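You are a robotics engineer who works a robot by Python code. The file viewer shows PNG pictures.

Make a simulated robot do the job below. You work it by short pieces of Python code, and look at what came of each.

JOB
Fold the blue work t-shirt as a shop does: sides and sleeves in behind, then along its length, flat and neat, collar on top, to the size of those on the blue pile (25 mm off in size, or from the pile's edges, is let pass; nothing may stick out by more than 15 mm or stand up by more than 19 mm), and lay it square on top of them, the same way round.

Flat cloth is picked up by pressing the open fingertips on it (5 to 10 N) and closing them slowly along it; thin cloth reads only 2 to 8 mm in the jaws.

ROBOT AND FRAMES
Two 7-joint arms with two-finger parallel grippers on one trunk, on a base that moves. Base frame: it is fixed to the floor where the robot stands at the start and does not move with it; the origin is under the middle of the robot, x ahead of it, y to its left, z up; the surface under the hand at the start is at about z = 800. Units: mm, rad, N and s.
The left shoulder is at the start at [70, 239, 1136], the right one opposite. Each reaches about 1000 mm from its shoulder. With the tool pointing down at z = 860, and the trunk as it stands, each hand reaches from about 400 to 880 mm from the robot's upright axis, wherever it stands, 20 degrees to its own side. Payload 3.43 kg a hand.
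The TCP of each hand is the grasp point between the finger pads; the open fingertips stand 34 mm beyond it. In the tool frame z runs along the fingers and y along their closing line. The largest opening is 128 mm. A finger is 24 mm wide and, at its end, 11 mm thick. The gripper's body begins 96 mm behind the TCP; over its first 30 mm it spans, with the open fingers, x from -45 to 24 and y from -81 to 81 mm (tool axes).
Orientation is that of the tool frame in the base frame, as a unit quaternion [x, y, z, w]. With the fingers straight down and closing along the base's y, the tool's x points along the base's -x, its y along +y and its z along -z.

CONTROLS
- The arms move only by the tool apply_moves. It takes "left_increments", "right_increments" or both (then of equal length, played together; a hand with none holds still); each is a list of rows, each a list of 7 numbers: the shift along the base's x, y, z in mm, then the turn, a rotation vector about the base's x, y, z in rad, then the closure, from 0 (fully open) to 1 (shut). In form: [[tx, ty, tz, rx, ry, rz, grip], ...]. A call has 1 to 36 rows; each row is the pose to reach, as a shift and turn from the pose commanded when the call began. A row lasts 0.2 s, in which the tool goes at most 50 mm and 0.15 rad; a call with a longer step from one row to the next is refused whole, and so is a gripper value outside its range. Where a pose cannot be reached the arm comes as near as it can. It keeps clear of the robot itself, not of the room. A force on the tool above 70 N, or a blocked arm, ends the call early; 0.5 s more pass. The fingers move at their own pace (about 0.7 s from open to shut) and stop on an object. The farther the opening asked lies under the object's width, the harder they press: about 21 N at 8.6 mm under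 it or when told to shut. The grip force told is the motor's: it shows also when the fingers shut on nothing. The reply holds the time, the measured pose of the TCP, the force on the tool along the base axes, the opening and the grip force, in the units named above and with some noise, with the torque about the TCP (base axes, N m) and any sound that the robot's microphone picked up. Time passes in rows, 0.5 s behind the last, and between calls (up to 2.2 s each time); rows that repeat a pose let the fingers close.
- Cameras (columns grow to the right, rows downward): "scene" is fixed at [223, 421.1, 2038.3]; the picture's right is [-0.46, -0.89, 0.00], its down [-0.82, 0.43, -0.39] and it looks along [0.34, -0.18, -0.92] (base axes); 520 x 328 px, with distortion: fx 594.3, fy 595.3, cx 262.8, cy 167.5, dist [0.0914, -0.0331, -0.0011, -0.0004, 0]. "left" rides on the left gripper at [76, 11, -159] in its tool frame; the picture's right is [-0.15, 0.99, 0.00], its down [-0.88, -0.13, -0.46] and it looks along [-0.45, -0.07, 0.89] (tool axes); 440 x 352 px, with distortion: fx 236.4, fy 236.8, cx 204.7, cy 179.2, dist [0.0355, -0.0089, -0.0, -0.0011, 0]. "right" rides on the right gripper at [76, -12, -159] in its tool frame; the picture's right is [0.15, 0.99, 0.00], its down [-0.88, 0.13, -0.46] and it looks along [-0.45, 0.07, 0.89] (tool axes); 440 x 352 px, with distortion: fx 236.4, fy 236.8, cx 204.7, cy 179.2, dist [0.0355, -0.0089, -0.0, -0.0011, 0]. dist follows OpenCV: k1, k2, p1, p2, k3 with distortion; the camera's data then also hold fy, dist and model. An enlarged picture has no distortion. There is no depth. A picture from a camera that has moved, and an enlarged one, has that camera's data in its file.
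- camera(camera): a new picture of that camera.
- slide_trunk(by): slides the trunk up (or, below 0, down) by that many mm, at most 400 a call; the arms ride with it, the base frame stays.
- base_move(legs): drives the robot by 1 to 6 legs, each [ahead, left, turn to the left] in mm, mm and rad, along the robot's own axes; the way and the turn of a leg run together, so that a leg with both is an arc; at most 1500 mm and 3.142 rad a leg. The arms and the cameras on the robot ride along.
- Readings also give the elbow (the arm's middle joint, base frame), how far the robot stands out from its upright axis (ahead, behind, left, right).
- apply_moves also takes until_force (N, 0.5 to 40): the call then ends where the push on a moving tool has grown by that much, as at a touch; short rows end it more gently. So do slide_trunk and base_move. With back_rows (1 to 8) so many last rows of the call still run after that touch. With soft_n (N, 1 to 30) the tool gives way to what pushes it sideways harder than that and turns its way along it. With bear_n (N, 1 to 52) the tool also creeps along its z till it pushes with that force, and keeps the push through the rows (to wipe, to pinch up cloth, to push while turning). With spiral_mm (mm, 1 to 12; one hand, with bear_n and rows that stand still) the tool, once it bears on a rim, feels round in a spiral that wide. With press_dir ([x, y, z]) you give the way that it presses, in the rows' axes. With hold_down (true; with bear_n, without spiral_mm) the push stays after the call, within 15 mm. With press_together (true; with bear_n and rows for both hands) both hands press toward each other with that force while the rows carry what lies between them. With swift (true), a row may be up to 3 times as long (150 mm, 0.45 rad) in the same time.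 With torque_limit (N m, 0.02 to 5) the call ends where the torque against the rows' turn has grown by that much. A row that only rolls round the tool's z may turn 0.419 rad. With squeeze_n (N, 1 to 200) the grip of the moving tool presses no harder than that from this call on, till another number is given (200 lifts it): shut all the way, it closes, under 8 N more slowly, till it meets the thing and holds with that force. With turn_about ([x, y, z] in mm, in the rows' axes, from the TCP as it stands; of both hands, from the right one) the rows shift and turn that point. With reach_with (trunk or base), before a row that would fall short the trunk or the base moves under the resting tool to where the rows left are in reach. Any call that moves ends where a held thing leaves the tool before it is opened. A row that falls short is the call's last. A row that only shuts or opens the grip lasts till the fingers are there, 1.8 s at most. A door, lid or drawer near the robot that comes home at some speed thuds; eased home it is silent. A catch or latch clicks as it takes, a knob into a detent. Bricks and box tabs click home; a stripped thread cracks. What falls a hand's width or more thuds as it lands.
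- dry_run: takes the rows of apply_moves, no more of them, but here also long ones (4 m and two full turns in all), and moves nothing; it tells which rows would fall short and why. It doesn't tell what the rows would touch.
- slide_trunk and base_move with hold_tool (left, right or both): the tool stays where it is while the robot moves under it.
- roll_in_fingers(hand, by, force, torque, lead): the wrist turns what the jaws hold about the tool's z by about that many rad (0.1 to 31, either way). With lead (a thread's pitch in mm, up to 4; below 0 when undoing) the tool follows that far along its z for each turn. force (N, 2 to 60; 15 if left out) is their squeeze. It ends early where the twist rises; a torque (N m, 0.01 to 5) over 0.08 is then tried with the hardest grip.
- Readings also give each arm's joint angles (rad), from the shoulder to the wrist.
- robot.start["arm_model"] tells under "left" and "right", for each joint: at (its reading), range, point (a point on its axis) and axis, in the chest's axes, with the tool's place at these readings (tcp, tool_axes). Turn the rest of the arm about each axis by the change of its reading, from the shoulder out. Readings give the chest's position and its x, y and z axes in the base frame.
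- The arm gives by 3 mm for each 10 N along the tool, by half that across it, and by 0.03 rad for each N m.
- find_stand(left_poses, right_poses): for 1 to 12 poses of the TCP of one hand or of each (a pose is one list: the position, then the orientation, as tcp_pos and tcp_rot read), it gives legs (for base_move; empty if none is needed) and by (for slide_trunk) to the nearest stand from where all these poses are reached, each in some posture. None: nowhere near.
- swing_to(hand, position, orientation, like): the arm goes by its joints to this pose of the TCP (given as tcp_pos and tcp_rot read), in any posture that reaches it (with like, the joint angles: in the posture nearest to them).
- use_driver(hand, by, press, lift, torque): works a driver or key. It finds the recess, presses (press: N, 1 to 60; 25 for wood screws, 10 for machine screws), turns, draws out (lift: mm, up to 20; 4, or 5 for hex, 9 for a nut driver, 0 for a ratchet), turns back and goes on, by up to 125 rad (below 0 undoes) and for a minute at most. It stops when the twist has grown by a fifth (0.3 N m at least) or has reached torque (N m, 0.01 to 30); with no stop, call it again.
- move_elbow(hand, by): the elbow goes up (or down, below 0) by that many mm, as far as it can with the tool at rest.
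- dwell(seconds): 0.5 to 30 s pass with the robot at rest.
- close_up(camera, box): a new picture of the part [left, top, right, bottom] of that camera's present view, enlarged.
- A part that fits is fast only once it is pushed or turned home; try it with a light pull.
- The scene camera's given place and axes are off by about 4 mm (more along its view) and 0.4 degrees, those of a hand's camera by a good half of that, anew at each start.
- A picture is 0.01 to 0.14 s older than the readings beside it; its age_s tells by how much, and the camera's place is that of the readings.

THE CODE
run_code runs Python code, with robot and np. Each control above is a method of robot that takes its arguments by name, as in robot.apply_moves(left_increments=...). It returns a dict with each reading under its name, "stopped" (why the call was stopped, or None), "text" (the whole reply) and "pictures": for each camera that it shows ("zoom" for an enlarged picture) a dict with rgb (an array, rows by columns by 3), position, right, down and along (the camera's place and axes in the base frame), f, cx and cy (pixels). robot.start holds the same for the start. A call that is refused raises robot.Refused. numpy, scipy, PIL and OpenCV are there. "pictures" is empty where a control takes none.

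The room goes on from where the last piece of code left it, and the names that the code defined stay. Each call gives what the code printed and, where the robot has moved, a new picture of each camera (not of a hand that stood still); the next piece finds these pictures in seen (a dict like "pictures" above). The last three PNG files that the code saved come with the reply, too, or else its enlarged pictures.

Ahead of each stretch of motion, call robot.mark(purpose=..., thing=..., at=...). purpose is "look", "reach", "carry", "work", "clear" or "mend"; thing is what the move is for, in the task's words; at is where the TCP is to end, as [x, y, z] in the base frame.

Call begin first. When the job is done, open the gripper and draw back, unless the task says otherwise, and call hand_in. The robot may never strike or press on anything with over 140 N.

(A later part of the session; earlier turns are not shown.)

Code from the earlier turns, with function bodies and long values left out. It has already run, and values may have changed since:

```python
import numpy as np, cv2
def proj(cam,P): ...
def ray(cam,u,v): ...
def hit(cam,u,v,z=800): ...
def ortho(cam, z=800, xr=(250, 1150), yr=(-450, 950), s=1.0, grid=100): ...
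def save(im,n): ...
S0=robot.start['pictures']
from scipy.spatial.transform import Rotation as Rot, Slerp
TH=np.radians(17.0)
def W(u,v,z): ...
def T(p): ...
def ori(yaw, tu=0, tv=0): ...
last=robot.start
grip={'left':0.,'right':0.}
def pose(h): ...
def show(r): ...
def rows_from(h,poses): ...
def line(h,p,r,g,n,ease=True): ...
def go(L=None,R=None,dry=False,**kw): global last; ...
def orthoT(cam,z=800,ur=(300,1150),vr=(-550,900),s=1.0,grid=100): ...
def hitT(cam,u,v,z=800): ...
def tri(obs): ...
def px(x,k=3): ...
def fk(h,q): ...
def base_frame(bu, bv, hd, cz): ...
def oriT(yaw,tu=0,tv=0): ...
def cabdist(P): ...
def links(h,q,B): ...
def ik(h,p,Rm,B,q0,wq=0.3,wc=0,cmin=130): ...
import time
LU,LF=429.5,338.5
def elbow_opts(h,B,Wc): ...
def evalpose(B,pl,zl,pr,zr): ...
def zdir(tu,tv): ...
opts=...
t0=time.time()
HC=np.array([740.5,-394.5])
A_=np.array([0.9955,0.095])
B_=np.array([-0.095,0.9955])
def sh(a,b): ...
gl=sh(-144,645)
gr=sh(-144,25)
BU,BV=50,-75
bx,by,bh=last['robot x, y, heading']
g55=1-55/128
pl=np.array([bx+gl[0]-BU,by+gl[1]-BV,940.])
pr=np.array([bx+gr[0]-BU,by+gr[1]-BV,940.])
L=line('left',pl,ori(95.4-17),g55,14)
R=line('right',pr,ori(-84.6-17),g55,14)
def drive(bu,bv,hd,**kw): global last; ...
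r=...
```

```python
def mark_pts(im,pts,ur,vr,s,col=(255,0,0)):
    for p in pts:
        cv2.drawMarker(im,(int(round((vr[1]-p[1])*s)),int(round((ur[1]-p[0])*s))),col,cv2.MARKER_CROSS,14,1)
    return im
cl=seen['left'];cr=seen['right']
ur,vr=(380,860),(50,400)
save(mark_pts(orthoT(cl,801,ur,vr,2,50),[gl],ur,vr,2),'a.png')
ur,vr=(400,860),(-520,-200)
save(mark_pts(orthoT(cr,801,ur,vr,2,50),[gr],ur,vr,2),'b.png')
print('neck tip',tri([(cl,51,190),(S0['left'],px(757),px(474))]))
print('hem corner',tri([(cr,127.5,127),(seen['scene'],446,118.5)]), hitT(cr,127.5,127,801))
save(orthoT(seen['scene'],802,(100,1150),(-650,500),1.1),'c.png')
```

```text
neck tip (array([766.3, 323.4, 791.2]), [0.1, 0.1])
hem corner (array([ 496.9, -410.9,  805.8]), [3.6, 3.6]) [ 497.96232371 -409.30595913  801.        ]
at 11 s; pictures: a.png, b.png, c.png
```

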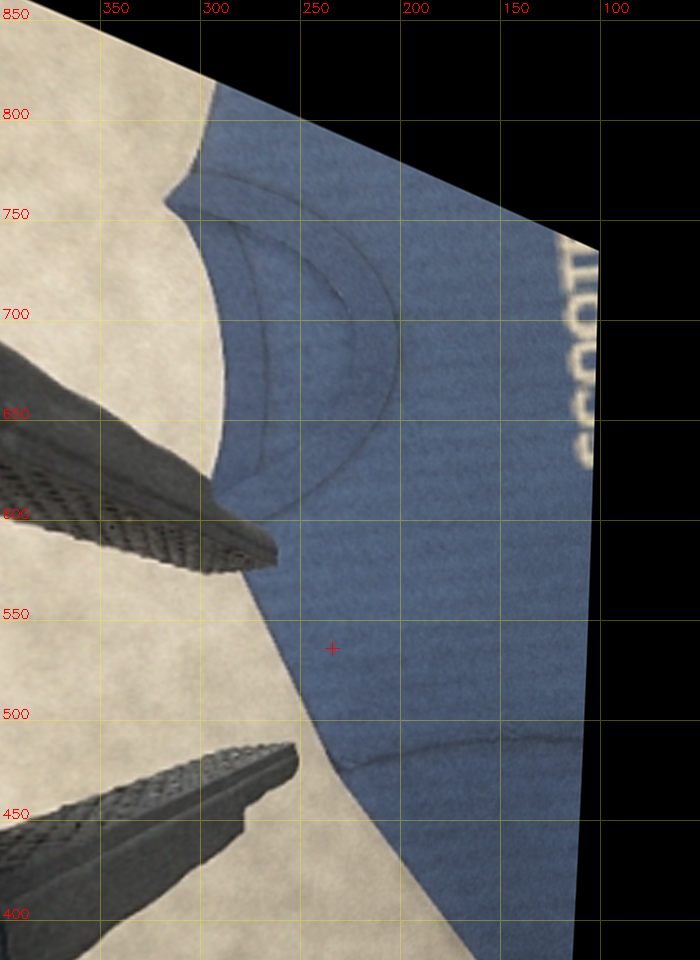

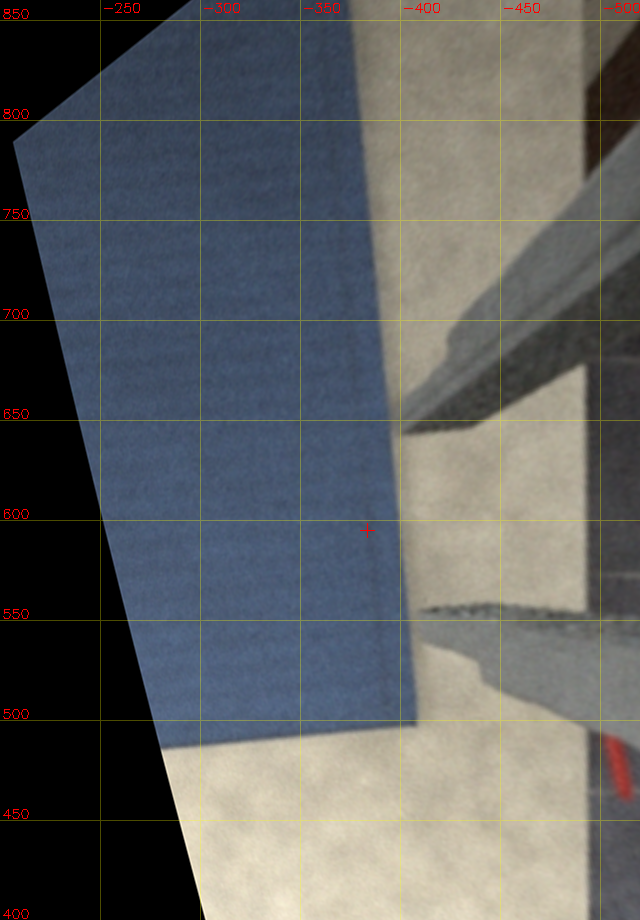

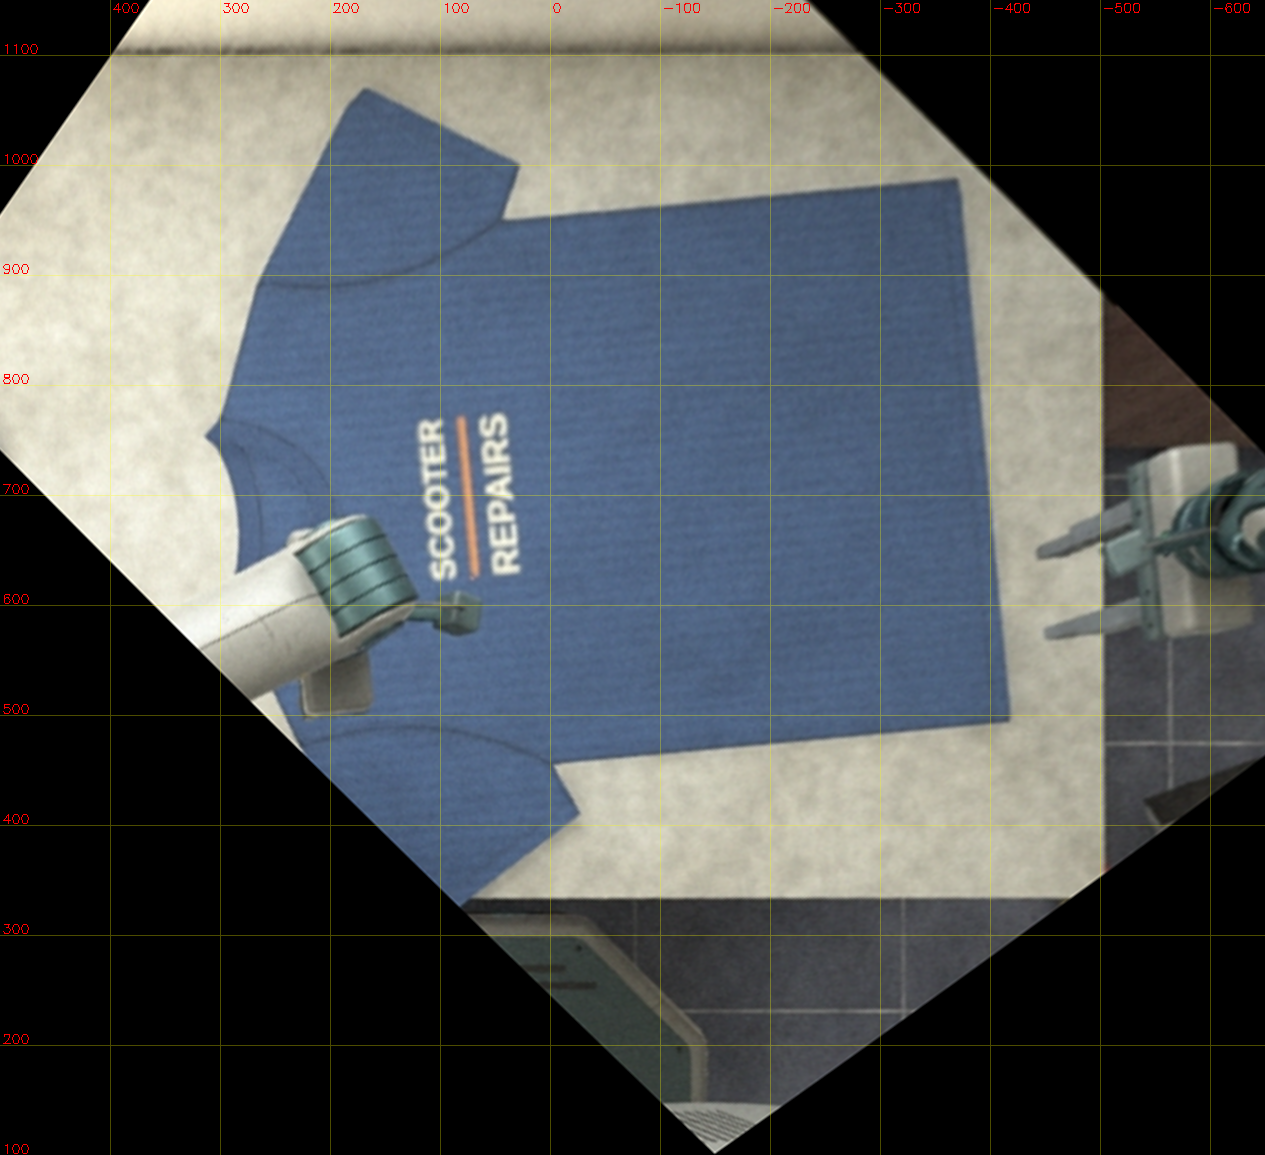

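```python
gl=np.array([542,233.]); gr=np.array([599,-377.])
robot.mark(purpose='reach',thing='blue work t-shirt, near side fold line',at=W(*gl,836).tolist())
L=line('left',W(*gl,845),ori(95.3),g55,5); R=line('right',W(*gr,845),ori(-84.7),g55,5)
r=go(L,R)
def still(gl_,gr_,**kw):
    global last
    a={}
    if gl_ is not None: a['left_increments']=[[0,0,0,0,0,0,float(g)] for g in gl_]; grip['left']=float(gl_[-1])
    if gr_ is not None: a['right_increments']=[[0,0,0,0,0,0,float(g)] for g in gr_]; grip['right']=float(gr_[-1])
    r=robot.apply_moves(**a,**kw); last=r; show(r); return r
r=still([g55]*5,[g55]*5,bear_n=7)
print(r['text'])
```

```text
left uvz [541.5 233.5 845. ] F [0.3 0.6 0.8] open 55.2 gf 0.0 elbow [ 372.  501. 1205.] q [ 1.9   0.97 -2.17  2.14 -1.58  1.2  -0.36]
right uvz [ 598.2 -376.6  845. ] F [0.4 0.2 0.4] open 55.2 gf 0.0 elbow [ 390. -643. 1119.] q [ 1.52  0.94 -1.65  1.96 -1.65  1.48 -0.65]
t 12.2 stopped None base [62.2, -57.2, 0.297] chest z 1135.9
left uvz [541.5 233.  837.5] F [0.9 0.5 1.4] open 55.2 gf 0.1 elbow [ 375.  500. 1201.] q [ 1.88  0.97 -2.17  2.14 -1.6   1.19 -0.35]
right uvz [ 598.6 -377.1  835.9] F [ 0.7 -0.8  7.2] open 55.2 gf 0.0 elbow [ 391. -642. 1114.] q [ 1.5   0.94 -1.65  1.95 -1.67  1.46 -0.65]
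t 13.7 stopped None base [62.2, -57.2, 0.297] chest z 1136.0
time: 13.7
left_tcp_pos: [449.7, 381.1, 837.5]
left_tcp_rot: [0.831, -0.556, 0.0, 0.001]
left_ft_force: [0.7, 0.7, 1.4]
left_mean force: [0.5, 0.78, 0.87]
left_ft_torque: [-0.1, 0.08, 0.0]
left_opening: 55.2
left_gripper_force: 0.1
left_joint angles: [1.883, 0.967, -2.168, 2.136, -1.6, 1.192, -0.351]
left_elbow: [212.0, 588.0, 1201.0]
right_tcp_pos: [682.7, -185.6, 835.9]
right_tcp_rot: [0.556, 0.831, -0.001, 0.003]
right_ft_force: [0.9, -0.6, 7.2]
right_mean force: [0.39, -0.06, 2.37]
right_ft_torque: [-0.03, 0.09, 0.03]
right_opening: 55.2
right_gripper_force: 0.0
right_joint angles: [1.499, 0.942, -1.649, 1.953, -1.669, 1.463, -0.649]
right_elbow: [562.0, -500.0, 1114.0]
left joints allow a turn about the tool's z of: [2.618, -3.316]
right joints allow a turn about the tool's z of: [3.665, -2.269]
trunk travel left (down, up): [-617.0, 323.0]
robot x, y, heading: [62.2, -57.2, 0.297]
stands out: [620.0, 300.0, 660.0, 640.0]
chest position: [68.1, -57.5, 1136.0]
chest axes: [[0.9569, 0.2903, -0.0033], [-0.2903, 0.9569, -0.0003], [0.003, 0.0012, 1.0]]
at 14 s; pictures: scene, right, left
```

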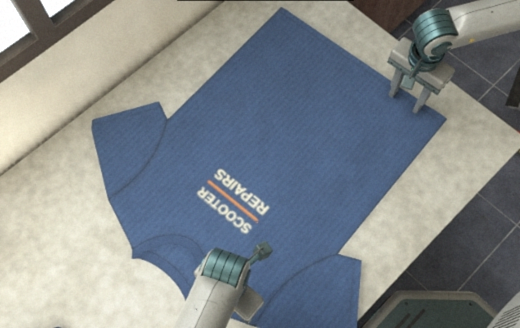

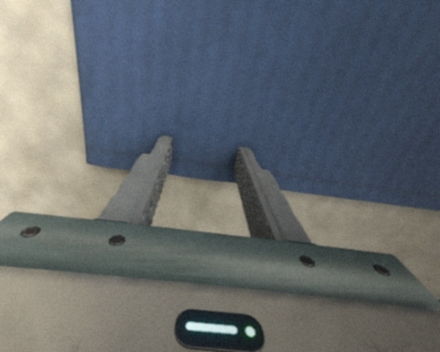

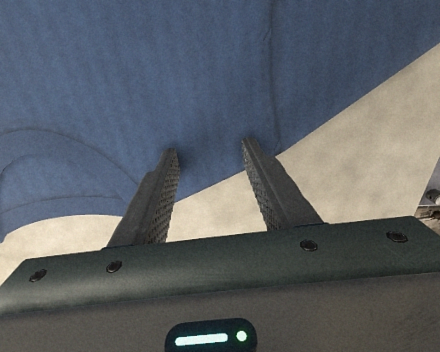

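```python
robot.mark(purpose='work',thing='blue work t-shirt, pinch near fold line',at=W(*gl,836).tolist())
gs=[g55]*4+list(np.linspace(g55,1,11)[1:])+[1]
r=still(gs,gs,bear_n=7)
def zooms(cams=('left','right'),box=(120,80,300,224),k=2):
    for c in cams:
        z=robot.close_up(camera=c,box=list(box))['pictures']['zoom']
        save(cv2.resize(z['rgb'],None,fx=k,fy=k,interpolation=cv2.INTER_CUBIC),f'z_{c}.png')
zooms()
```

```text
left uvz [541.6 232.6 836.4] F [1.2 0.5 7.5] open 7.7 gf 5.0 elbow [ 373.  502. 1199.] q [ 1.88  0.97 -2.16  2.14 -1.61  1.19 -0.35]
right uvz [ 598.5 -377.2  836. ] F [-0.7  1.6  7.1] open 7.3 gf 3.6 elbow [ 390. -643. 1113.] q [ 1.5   0.94 -1.65  1.95 -1.66  1.46 -0.66]
t 23.5 stopped None base [62.2, -57.2, 0.297] chest z 1135.9
at 24 s; pictures: scene, right, left, z_left.png, z_right.png
```

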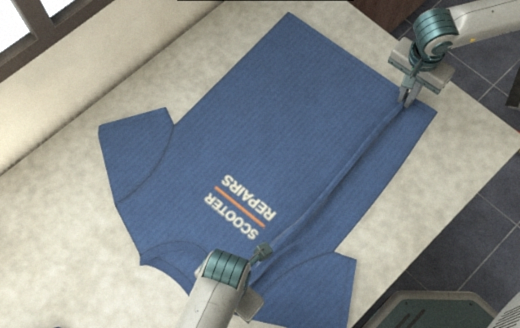

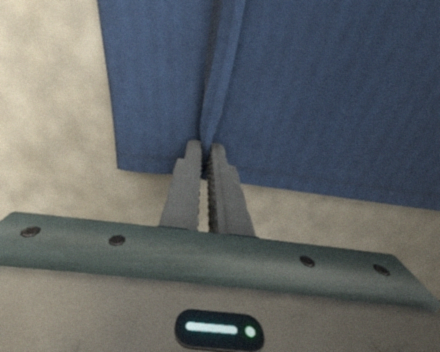

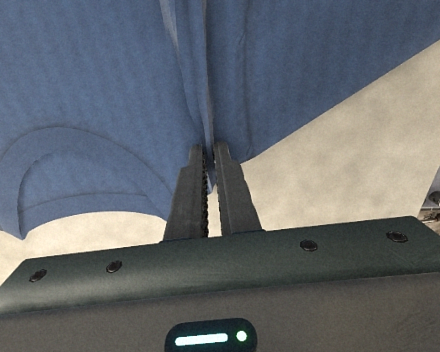

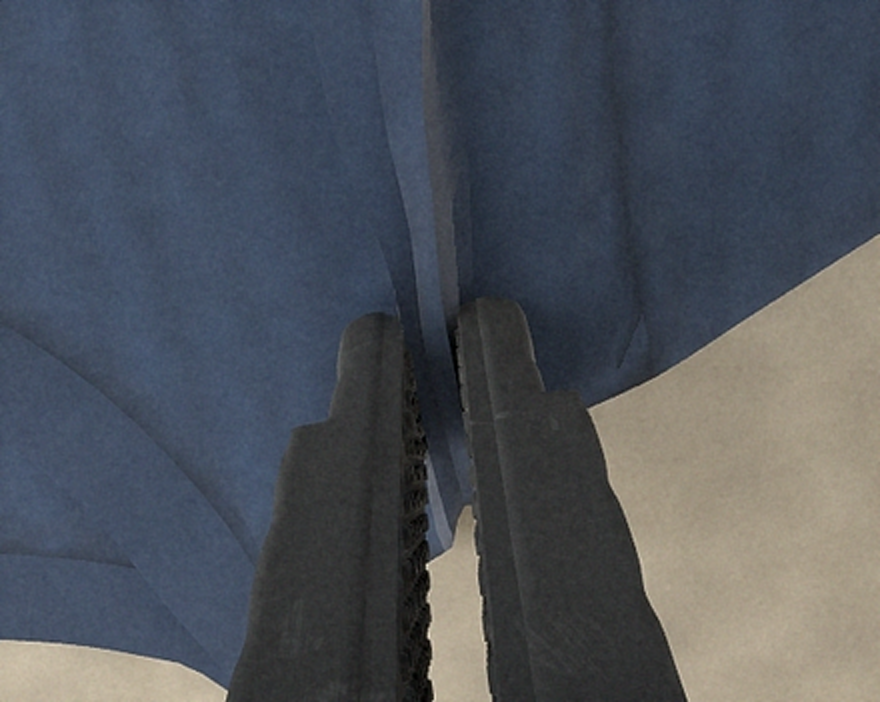

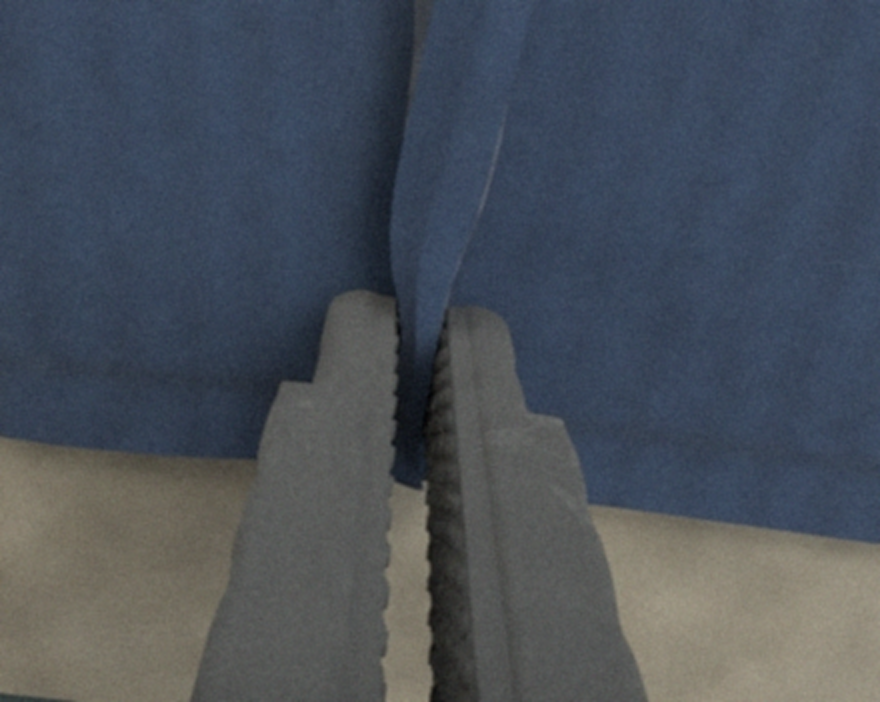

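```python
a3=np.array([np.cos(np.radians(5.3)),np.sin(np.radians(5.3))]); b3=np.array([-a3[1],a3[0]])
Aw=W(*a3,0); Bw=W(*b3,0)
def tilt(r,axis,deg): return Rot.from_rotvec(np.radians(deg)*axis)*r
def tip2tcp(tip,r): return tip-34*r.apply([0,0,1])
def sidepose(h,g0,da,z,tl,db,g=1.0,yaw=5.3):
    sg=1 if h=='left' else -1
    r=tilt(ori(sg*90+yaw),-Bw,tl)   # fingers lean toward +a
    return (tip2tcp(W(*g0,z)+da*Aw+sg*db*Bw,r),r,g)
def sm(t): return 0.5*t+0.5*(3*t*t-2*t**3)
def lift1(h,g0):
    out=[]
    n=14
    for i in range(1,n+1):
        s=sm(i/n)
        out.append(sidepose(h,g0,225*(0.55*s+0.45*s*s),802+248*(1.25*s-0.25*s*s),26*s,2.5*min(1,3*s)))
    return out
L=lift1('left',gl);R=lift1('right',gr)
print(T(L[-1][0]),T(R[-1][0]),T(L[-1][1].apply([0,0,1])))
L2=[sidepose('left',gl,225-295*s,1050-238*s,26,2.5) for s in np.linspace(0.1,1,10)]
R2=[sidepose('right',gr,225-295*s,1050-238*s,26,2.5) for s in np.linspace(0.1,1,10)]
go(L+L2,R+R2,dry=True)
```

```text
[ 750.96623338  254.89594551 1080.55899757] [ 808.42808631 -360.08267798 1080.55899757] [ 0.43649698  0.0404926  -0.89879405]
left hand would fall short: row 22, 23, 24 (row 22: joint 4 at its end (1 is at the shoulder); short by 8.0 mm and 0.0 rad; the last pose is in reach with the trunk moved by 150.0 mm; with reach_with the robot looks for a place from which the rows are in reach)
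at 24 s; pictures: scene
```

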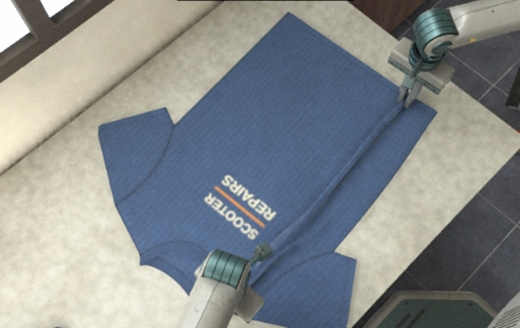

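```python
def lift1(h,g0):
    out=[]; n=15
    for i in range(1,n+1):
        s=sm(i/n)
        out.append(sidepose(h,g0,245*(0.6*s+0.4*s*s),802+248*(1.25*s-0.25*s*s),22*s,2.5*min(1,3*s)))
    return out
L=lift1('left',gl);R=lift1('right',gr)
L2=[sidepose('left',gl,245-282*s,1050-238*s,22,2.5) for s in np.linspace(0.1,1,10)]
R2=[sidepose('right',gr,245-282*s,1050-238*s,22,2.5) for s in np.linspace(0.1,1,10)]
d=go(L+L2,R+R2,dry=True)
robot.mark(purpose='work',thing='blue work t-shirt, fold near side under',at=L[-1][0].tolist())
r=go(L,R)
z=robot.close_up(camera='scene',box=[60,0,520,328])['pictures']['zoom']; save(cv2.resize(z['rgb'],None,fx=2.5,fy=2.5,interpolation=cv2.INTER_CUBIC),'s.png')
```

```text
left hand would fall short: row 25 (row 25: joint 4 at its end (1 is at the shoulder); short by 11.0 mm and 0.0 rad; the last pose is in reach with the trunk moved by 50.0 mm; with reach_with the robot looks for a place from which the rows are in reach)
left uvz [ 773.3  257.2 1078.8] F [ 0.2 -1.3  1.1] open 7.0 gf 3.1 elbow [ 404.  443. 1291.] q [ 2.1   0.78 -1.97  1.56 -1.49  1.3  -0.74]
right uvz [ 830.7 -357.8 1078.7] F [-0.3  0.9 -0.1] open 4.0 gf 20.9 elbow [ 466. -548. 1213.] q [ 1.77  0.65 -1.47  1.33 -1.69  1.5  -0.99]
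t 27.3 stopped None base [62.2, -57.2, 0.297] chest z 1137.1
at 28 s; pictures: scene, right, left, s.png
```

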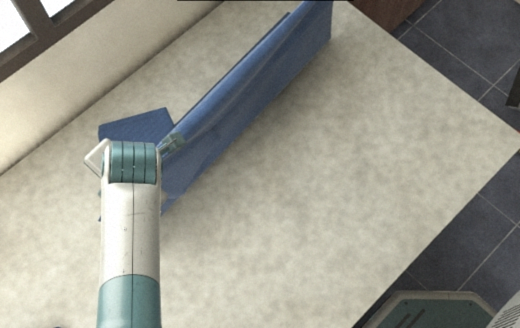

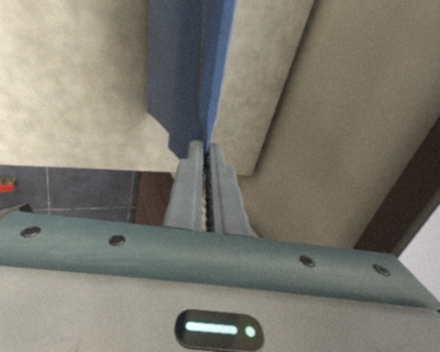

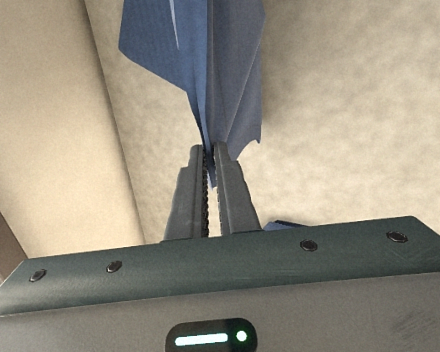

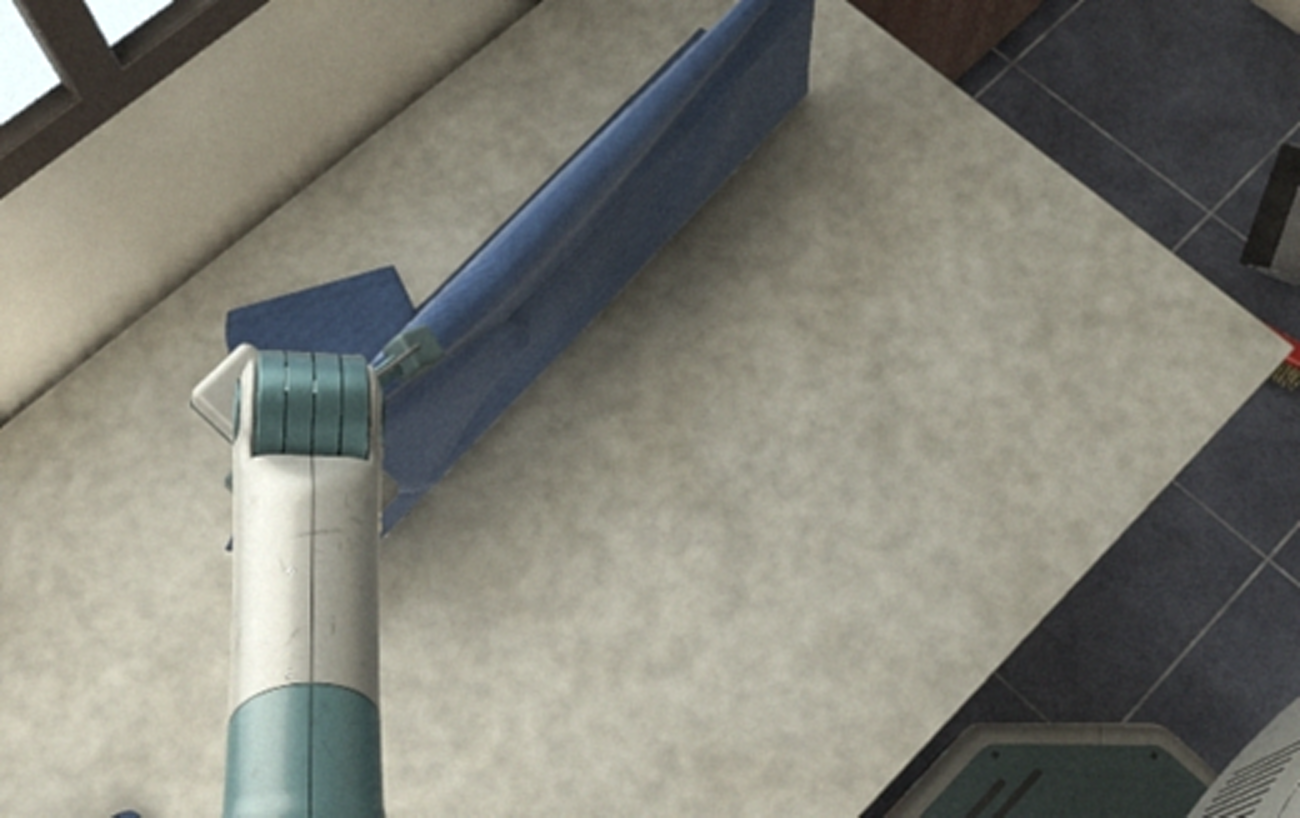

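```python
z=robot.close_up(camera='left',box=[90,0,330,192])['pictures']['zoom']; save(cv2.resize(z['rgb'],None,fx=2.5,fy=2.5,interpolation=cv2.INTER_CUBIC),'a.png'); ZL=z
z=robot.close_up(camera='right',box=[90,0,330,192])['pictures']['zoom']; save(cv2.resize(z['rgb'],None,fx=2.5,fy=2.5,interpolation=cv2.INTER_CUBIC),'b.png')
print(last['text'])
for zz in (800,830,860): print(hitT(seen['left'],266,15,zz),hitT(seen['left'],260,143,zz))
```

```text
time: 27.3
left_tcp_pos: [664.3, 472.0, 1078.8]
left_tcp_rot: [0.814, -0.55, 0.104, -0.158]
left_ft_force: [0.6, -1.2, 1.1]
left_ft_torque: [-0.07, 0.14, -0.03]
left_opening: 7.0
left_gripper_force: 3.1
left_joint angles: [2.1, 0.778, -1.97, 1.557, -1.487, 1.304, -0.742]
left_elbow: [257.0, 542.0, 1291.1]
right_tcp_pos: [899.0, -99.3, 1078.7]
right_tcp_rot: [0.546, 0.816, 0.157, 0.108]
right_ft_force: [-0.6, 0.8, -0.1]
right_ft_torque: [0.05, 0.04, 0.03]
right_opening: 4.0
right_gripper_force: 20.9
right_joint angles: [1.773, 0.649, -1.473, 1.326, -1.686, 1.503, -0.988]
right_elbow: [606.0, -388.0, 1213.0]
left joints allow a turn about the tool's z of: [2.269, -3.665]
right joints allow a turn about the tool's z of: [4.014, -1.92]
trunk travel left (down, up): [-617.0, 323.0]
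robot x, y, heading: [62.2, -57.2, 0.297]
stands out: [810.0, 300.0, 600.0, 550.0]
chest position: [69.7, -57.1, 1137.1]
chest axes: [[0.9569, 0.2903, -0.0047], [-0.2903, 0.9569, -0.0002], [0.0044, 0.0015, 1.0]]
[779.66131766 143.04837887 800.        ] [778.08857257 337.57268881 800.        ]
[774.78682086 145.254931   830.        ] [773.32569714 325.97339921 830.        ]
[769.91232406 147.46148313 860.        ] [768.56282171 314.37410961 860.        ]
at 29 s; pictures: a.png, b.png
```

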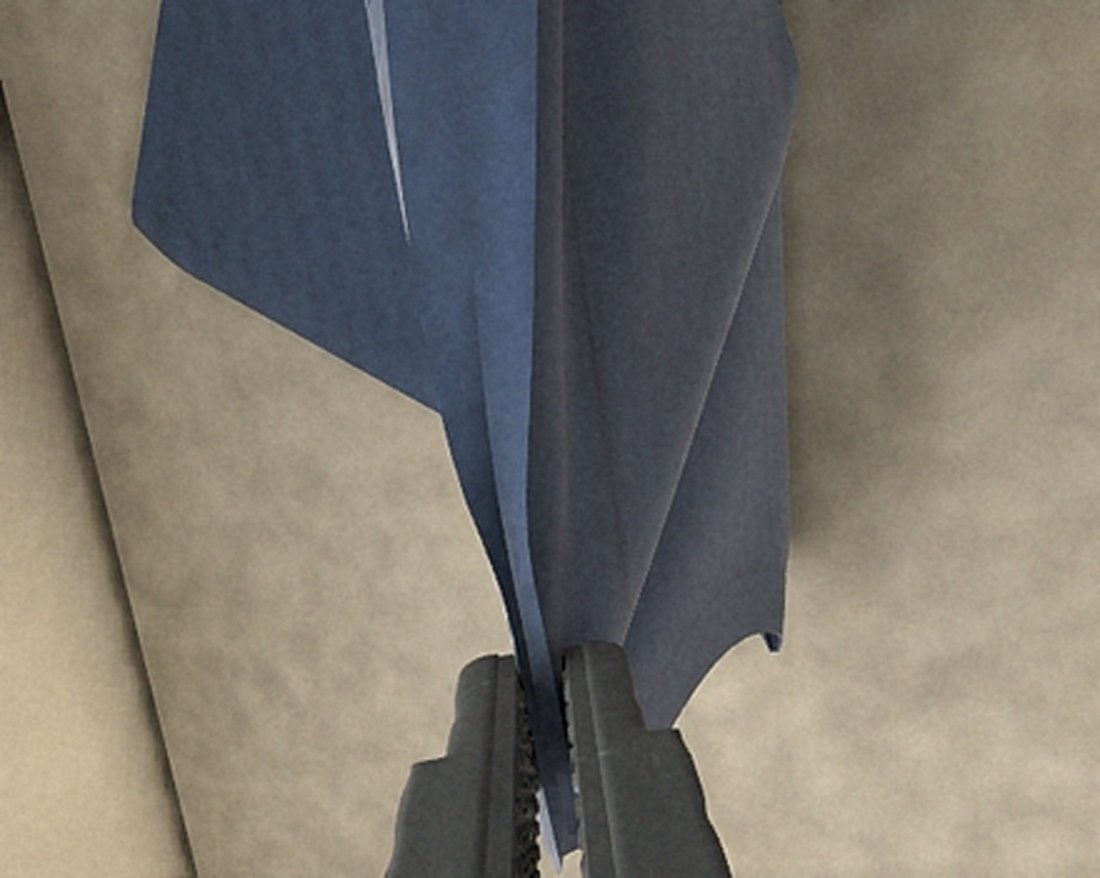

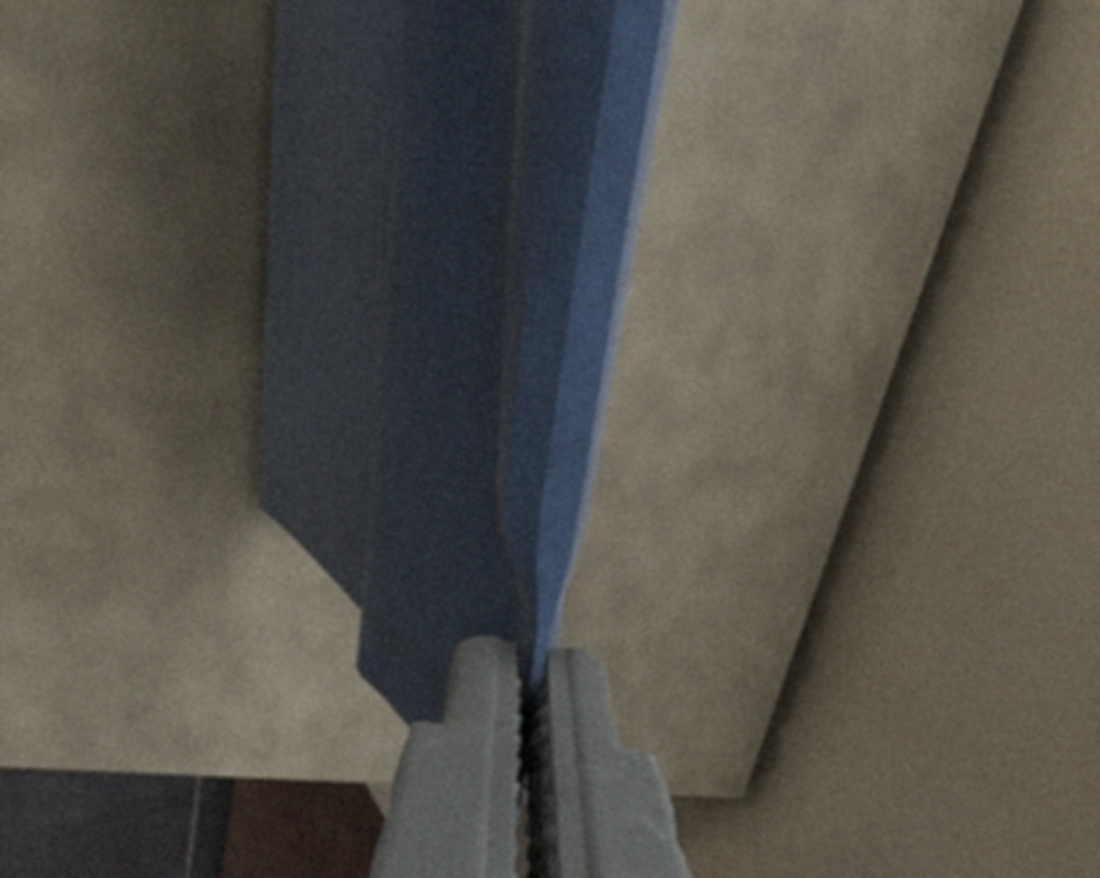

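```python
from scipy.interpolate import PchipInterpolator
def curve(pts,n,ease=True):
    pts=np.array(pts,float); d=np.r_[0,np.cumsum(np.linalg.norm(np.diff(pts[:,:2],axis=0),axis=1))]; d/=d[-1]
    f=PchipInterpolator(d,pts)
    return [f(sm(i/n) if ease else i/n) for i in range(1,n+1)]
cv=curve([(245,1050,22),(200,1022,22),(150,980,22),(100,932,22),(55,884,22),(15,843,21),(-13,820,20),(-30,811,19)],20)
L=[sidepose('left',gl,a,z,t,2.5) for a,z,t in cv]; R=[sidepose('right',gr,a,z,t,2.5) for a,z,t in cv]
d=go(L,R,dry=True)
if 'every row' in d['text']:
    robot.mark(purpose='work',thing='blue work t-shirt, fold near side under',at=L[-1][0].tolist())
    r=go(L,R)
    def szoom(box=(60,0,520,328),n='s.png'):
        z=robot.close_up(camera='scene',box=list(box))['pictures']['zoom']; save(cv2.resize(z['rgb'],None,fx=2.5,fy=2.5,interpolation=cv2.INTER_CUBIC),n); return z
    zooms(box=(90,0,330,192),k=2); szoom()
```

```text
every row is in reach
left uvz [500.9 231.6 843.6] F [ 1.8 -1.4  1.5] open 7.3 gf 4.1 elbow [ 332.  533. 1172.] q [ 1.81  1.1  -2.13  2.49 -2.13  1.27  0.02]
right uvz [ 558.2 -383.5  844. ] F [0.9 0.6 0.7] open 4.0 gf 20.5 elbow [ 324. -689. 1109.] q [ 1.45  1.13 -1.65  2.31 -2.04  1.32 -0.42]
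t 33.0 stopped None base [62.2, -57.2, 0.297] chest z 1136.3
at 33 s; pictures: scene, right, left, z_left.png, z_right.png, s.png
```

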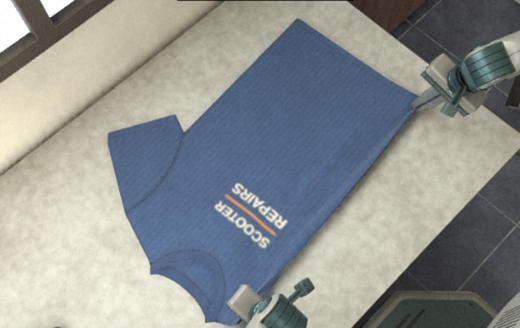

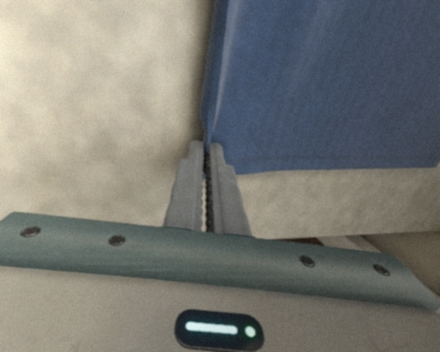

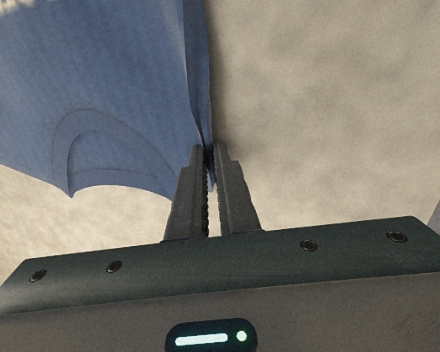

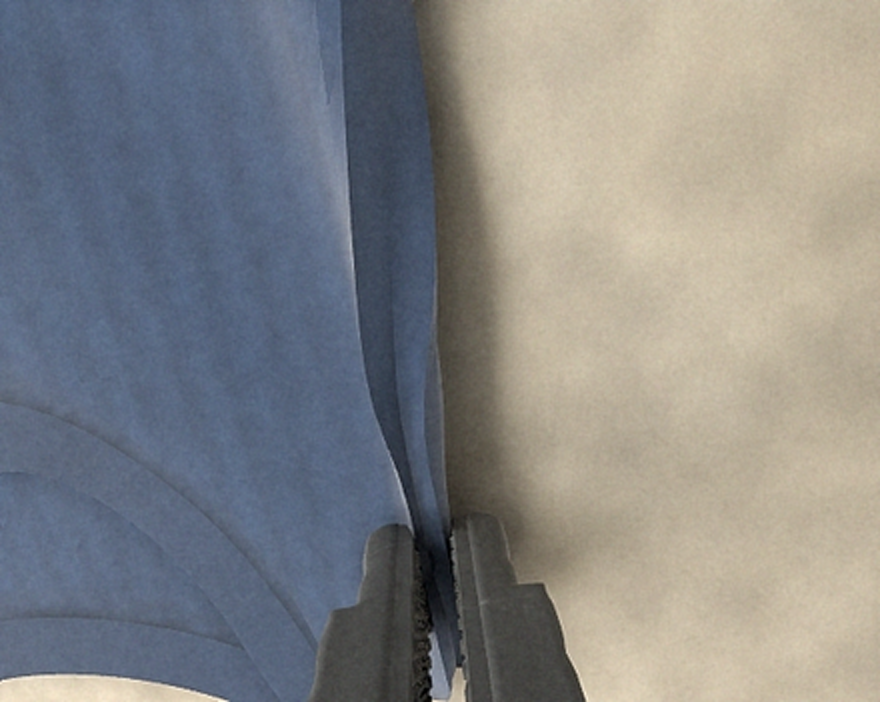

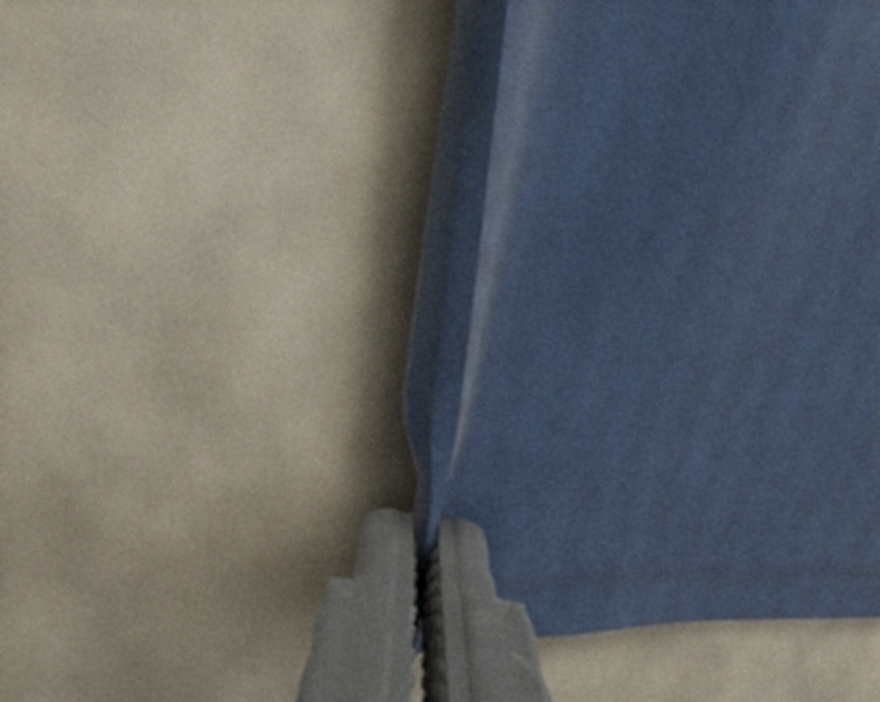

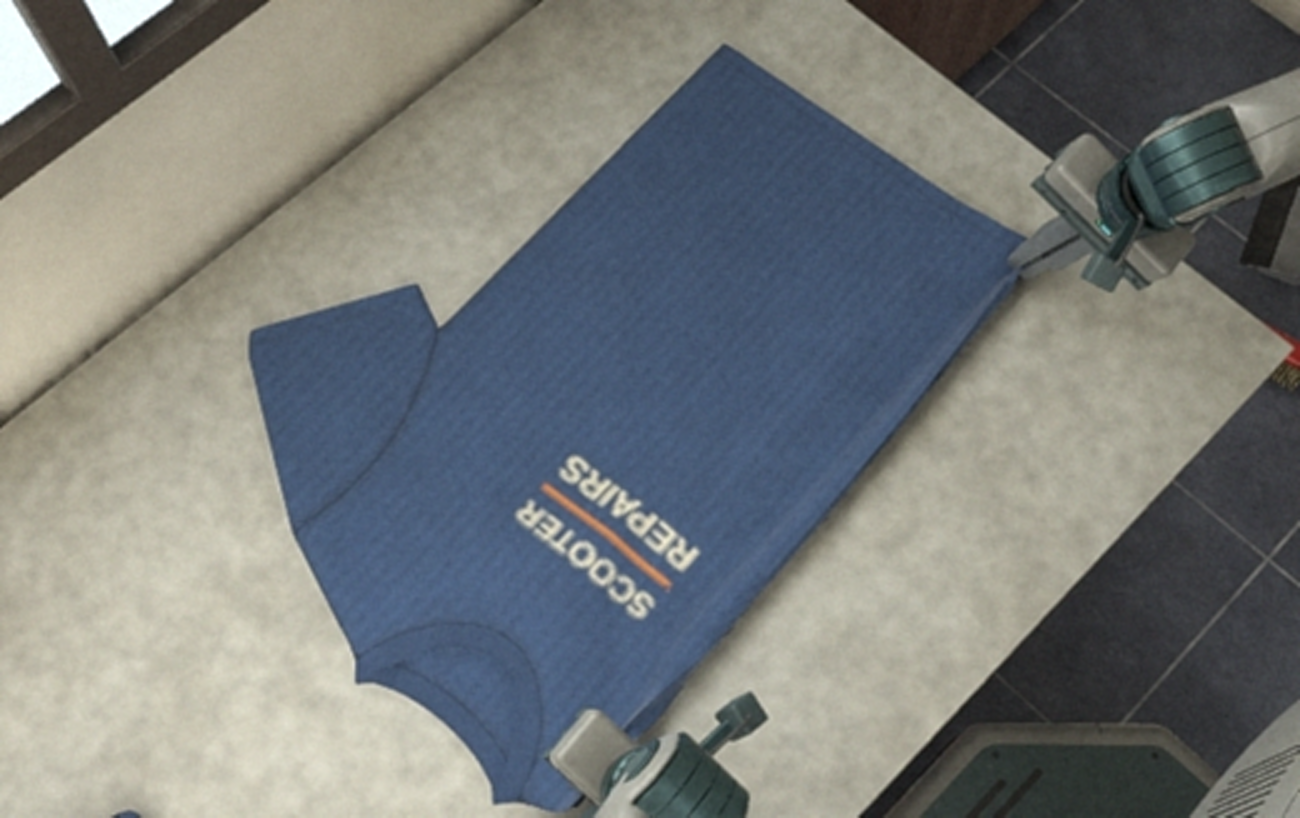

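```python
def G(mm): return 1-mm/128
seq=[(-32,814,17,G(28)),(-34,817,15,G(48)),(-37,821,13,g55),(-42,833,10,g55),(-42,857,6,g55),(-28,885,3,g55),(5,905,0,g55),(45,915,0,g55),(85,918,0,g55),(110,918,0,g55)]
L=[sidepose('left',gl,a,z,t,2.5,g) for a,z,t,g in seq]; R=[sidepose('right',gr,a,z,t,2.5,g) for a,z,t,g in seq]
robot.mark(purpose='clear',thing='blue work t-shirt, near fold',at=L[-1][0].tolist())
r=go(L,R)
save(orthoT(seen['scene'],803,(300,1150),(-550,450),1.3),'c.png')
save(orthoT(seen['left'],803,(380,1000),(50,400),1.6,50),'a.png')
save(orthoT(seen['right'],803,(380,1000),(-520,-200),1.6,50),'b.png')
```

```text
left uvz [650.7 245.8 952.3] F [0.1 0.5 0.5] open 55.0 gf 0.1 elbow [ 398.  471. 1237.] q [ 1.96  0.87 -1.99  1.77 -1.35  1.41 -0.64]
right uvz [ 708.8 -369.4  952.4] F [-0.5  0.1  0.2] open 55.0 gf 0.0 elbow [ 446. -586. 1167.] q [ 1.66  0.76 -1.57  1.55 -1.5   1.64 -0.87]
t 35.9 stopped None base [62.2, -57.2, 0.297] chest z 1135.6
at 36 s; pictures: scene, right, left, c.png, a.png, b.png
```

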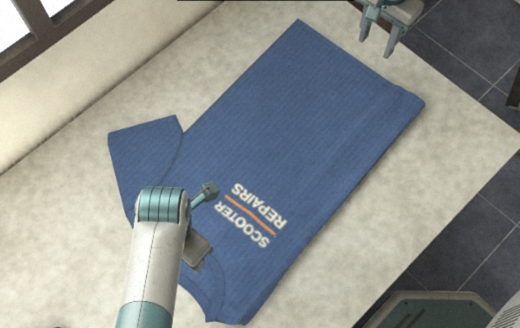

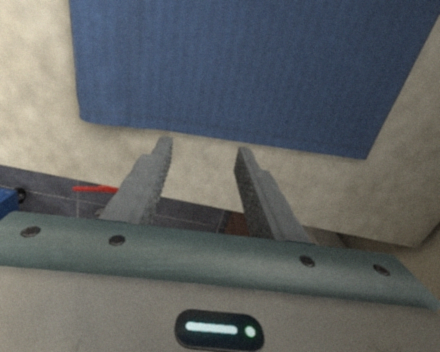

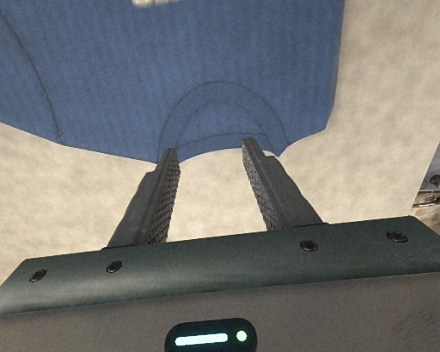

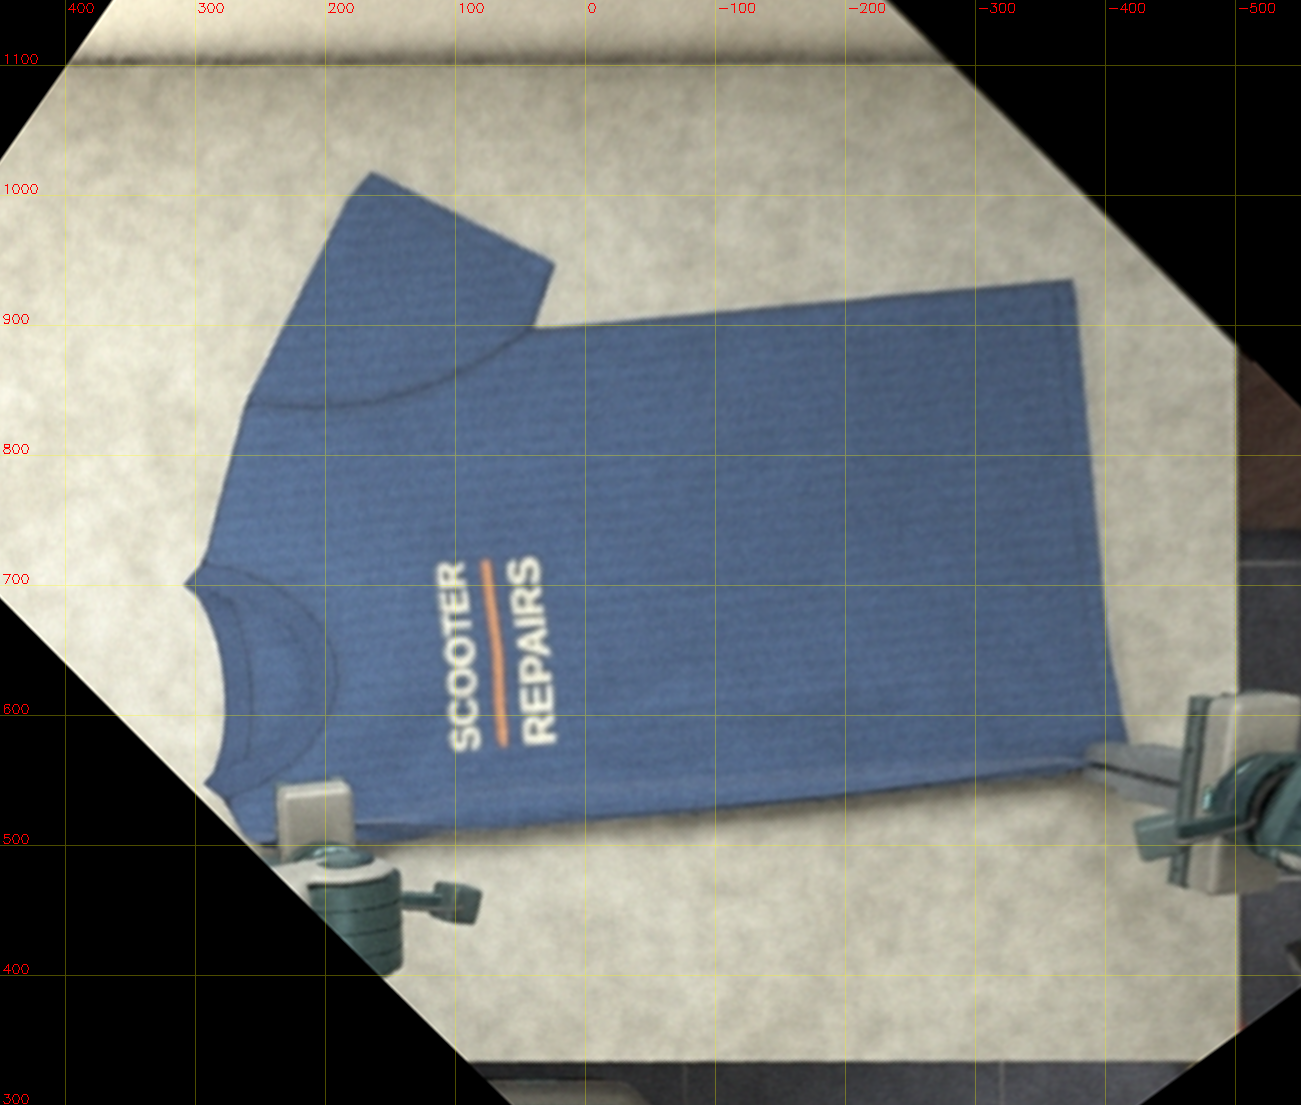

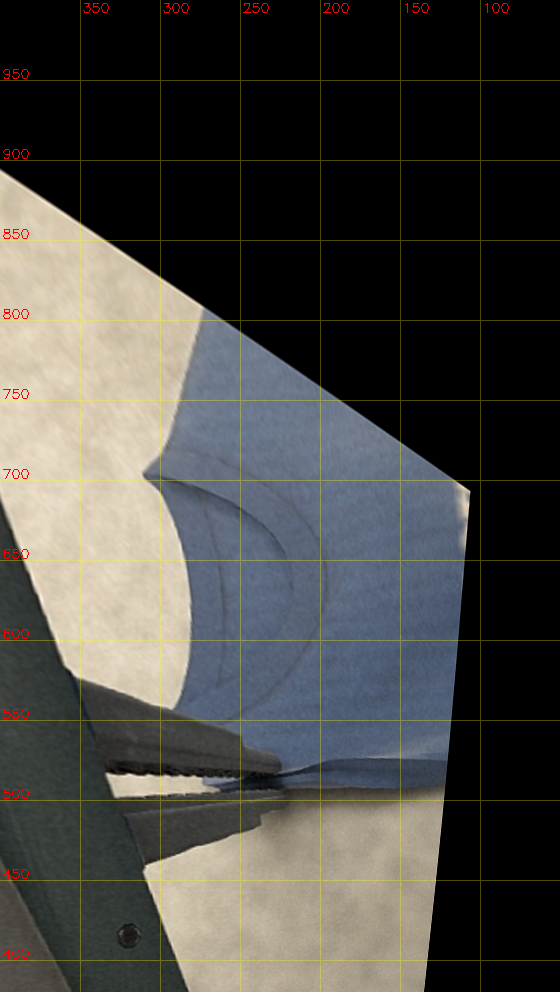

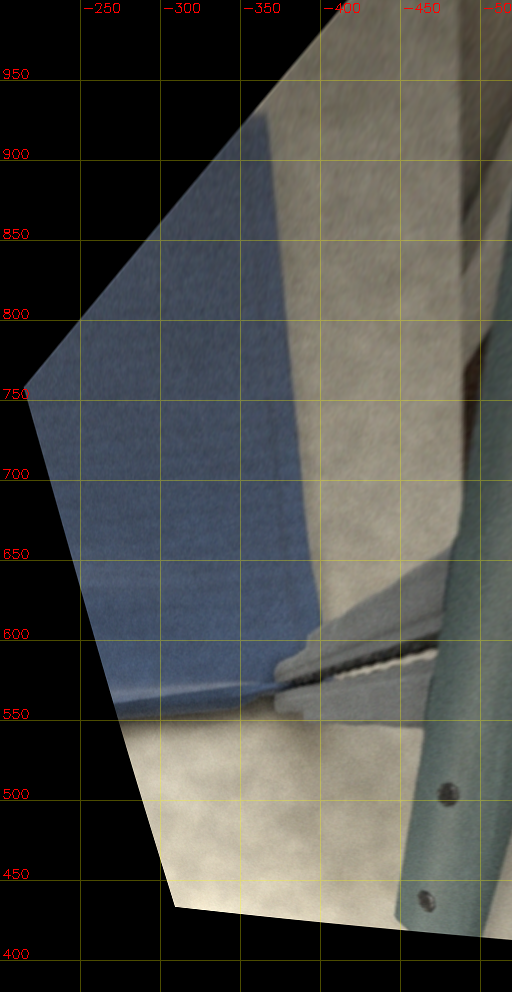

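```python
def cam(c): return robot.camera(camera=c)['pictures'][c]
cs,cl,cr=cam('scene'),cam('left'),cam('right')
save(orthoT(cs,803,(400,1100),(-500,400),1.5),'c.png')
save(orthoT(cl,803,(430,1000),(50,400),2,50),'a.png')
save(orthoT(cr,803,(430,1000),(-520,-200),2,50),'b.png')
# chest front seen by the scene camera
for zz in (900,1000,1100,1200,1300): print(zz,hitT(cs,505,292,zz).round())
```

```text
900 [ 176. -145.  900.]
1000 [ 190. -103. 1000.]
1100 [ 204.  -60. 1100.]
1200 [ 218.  -18. 1200.]
1300 [ 233.   24. 1300.]
at 36 s; pictures: c.png, a.png, b.png
```

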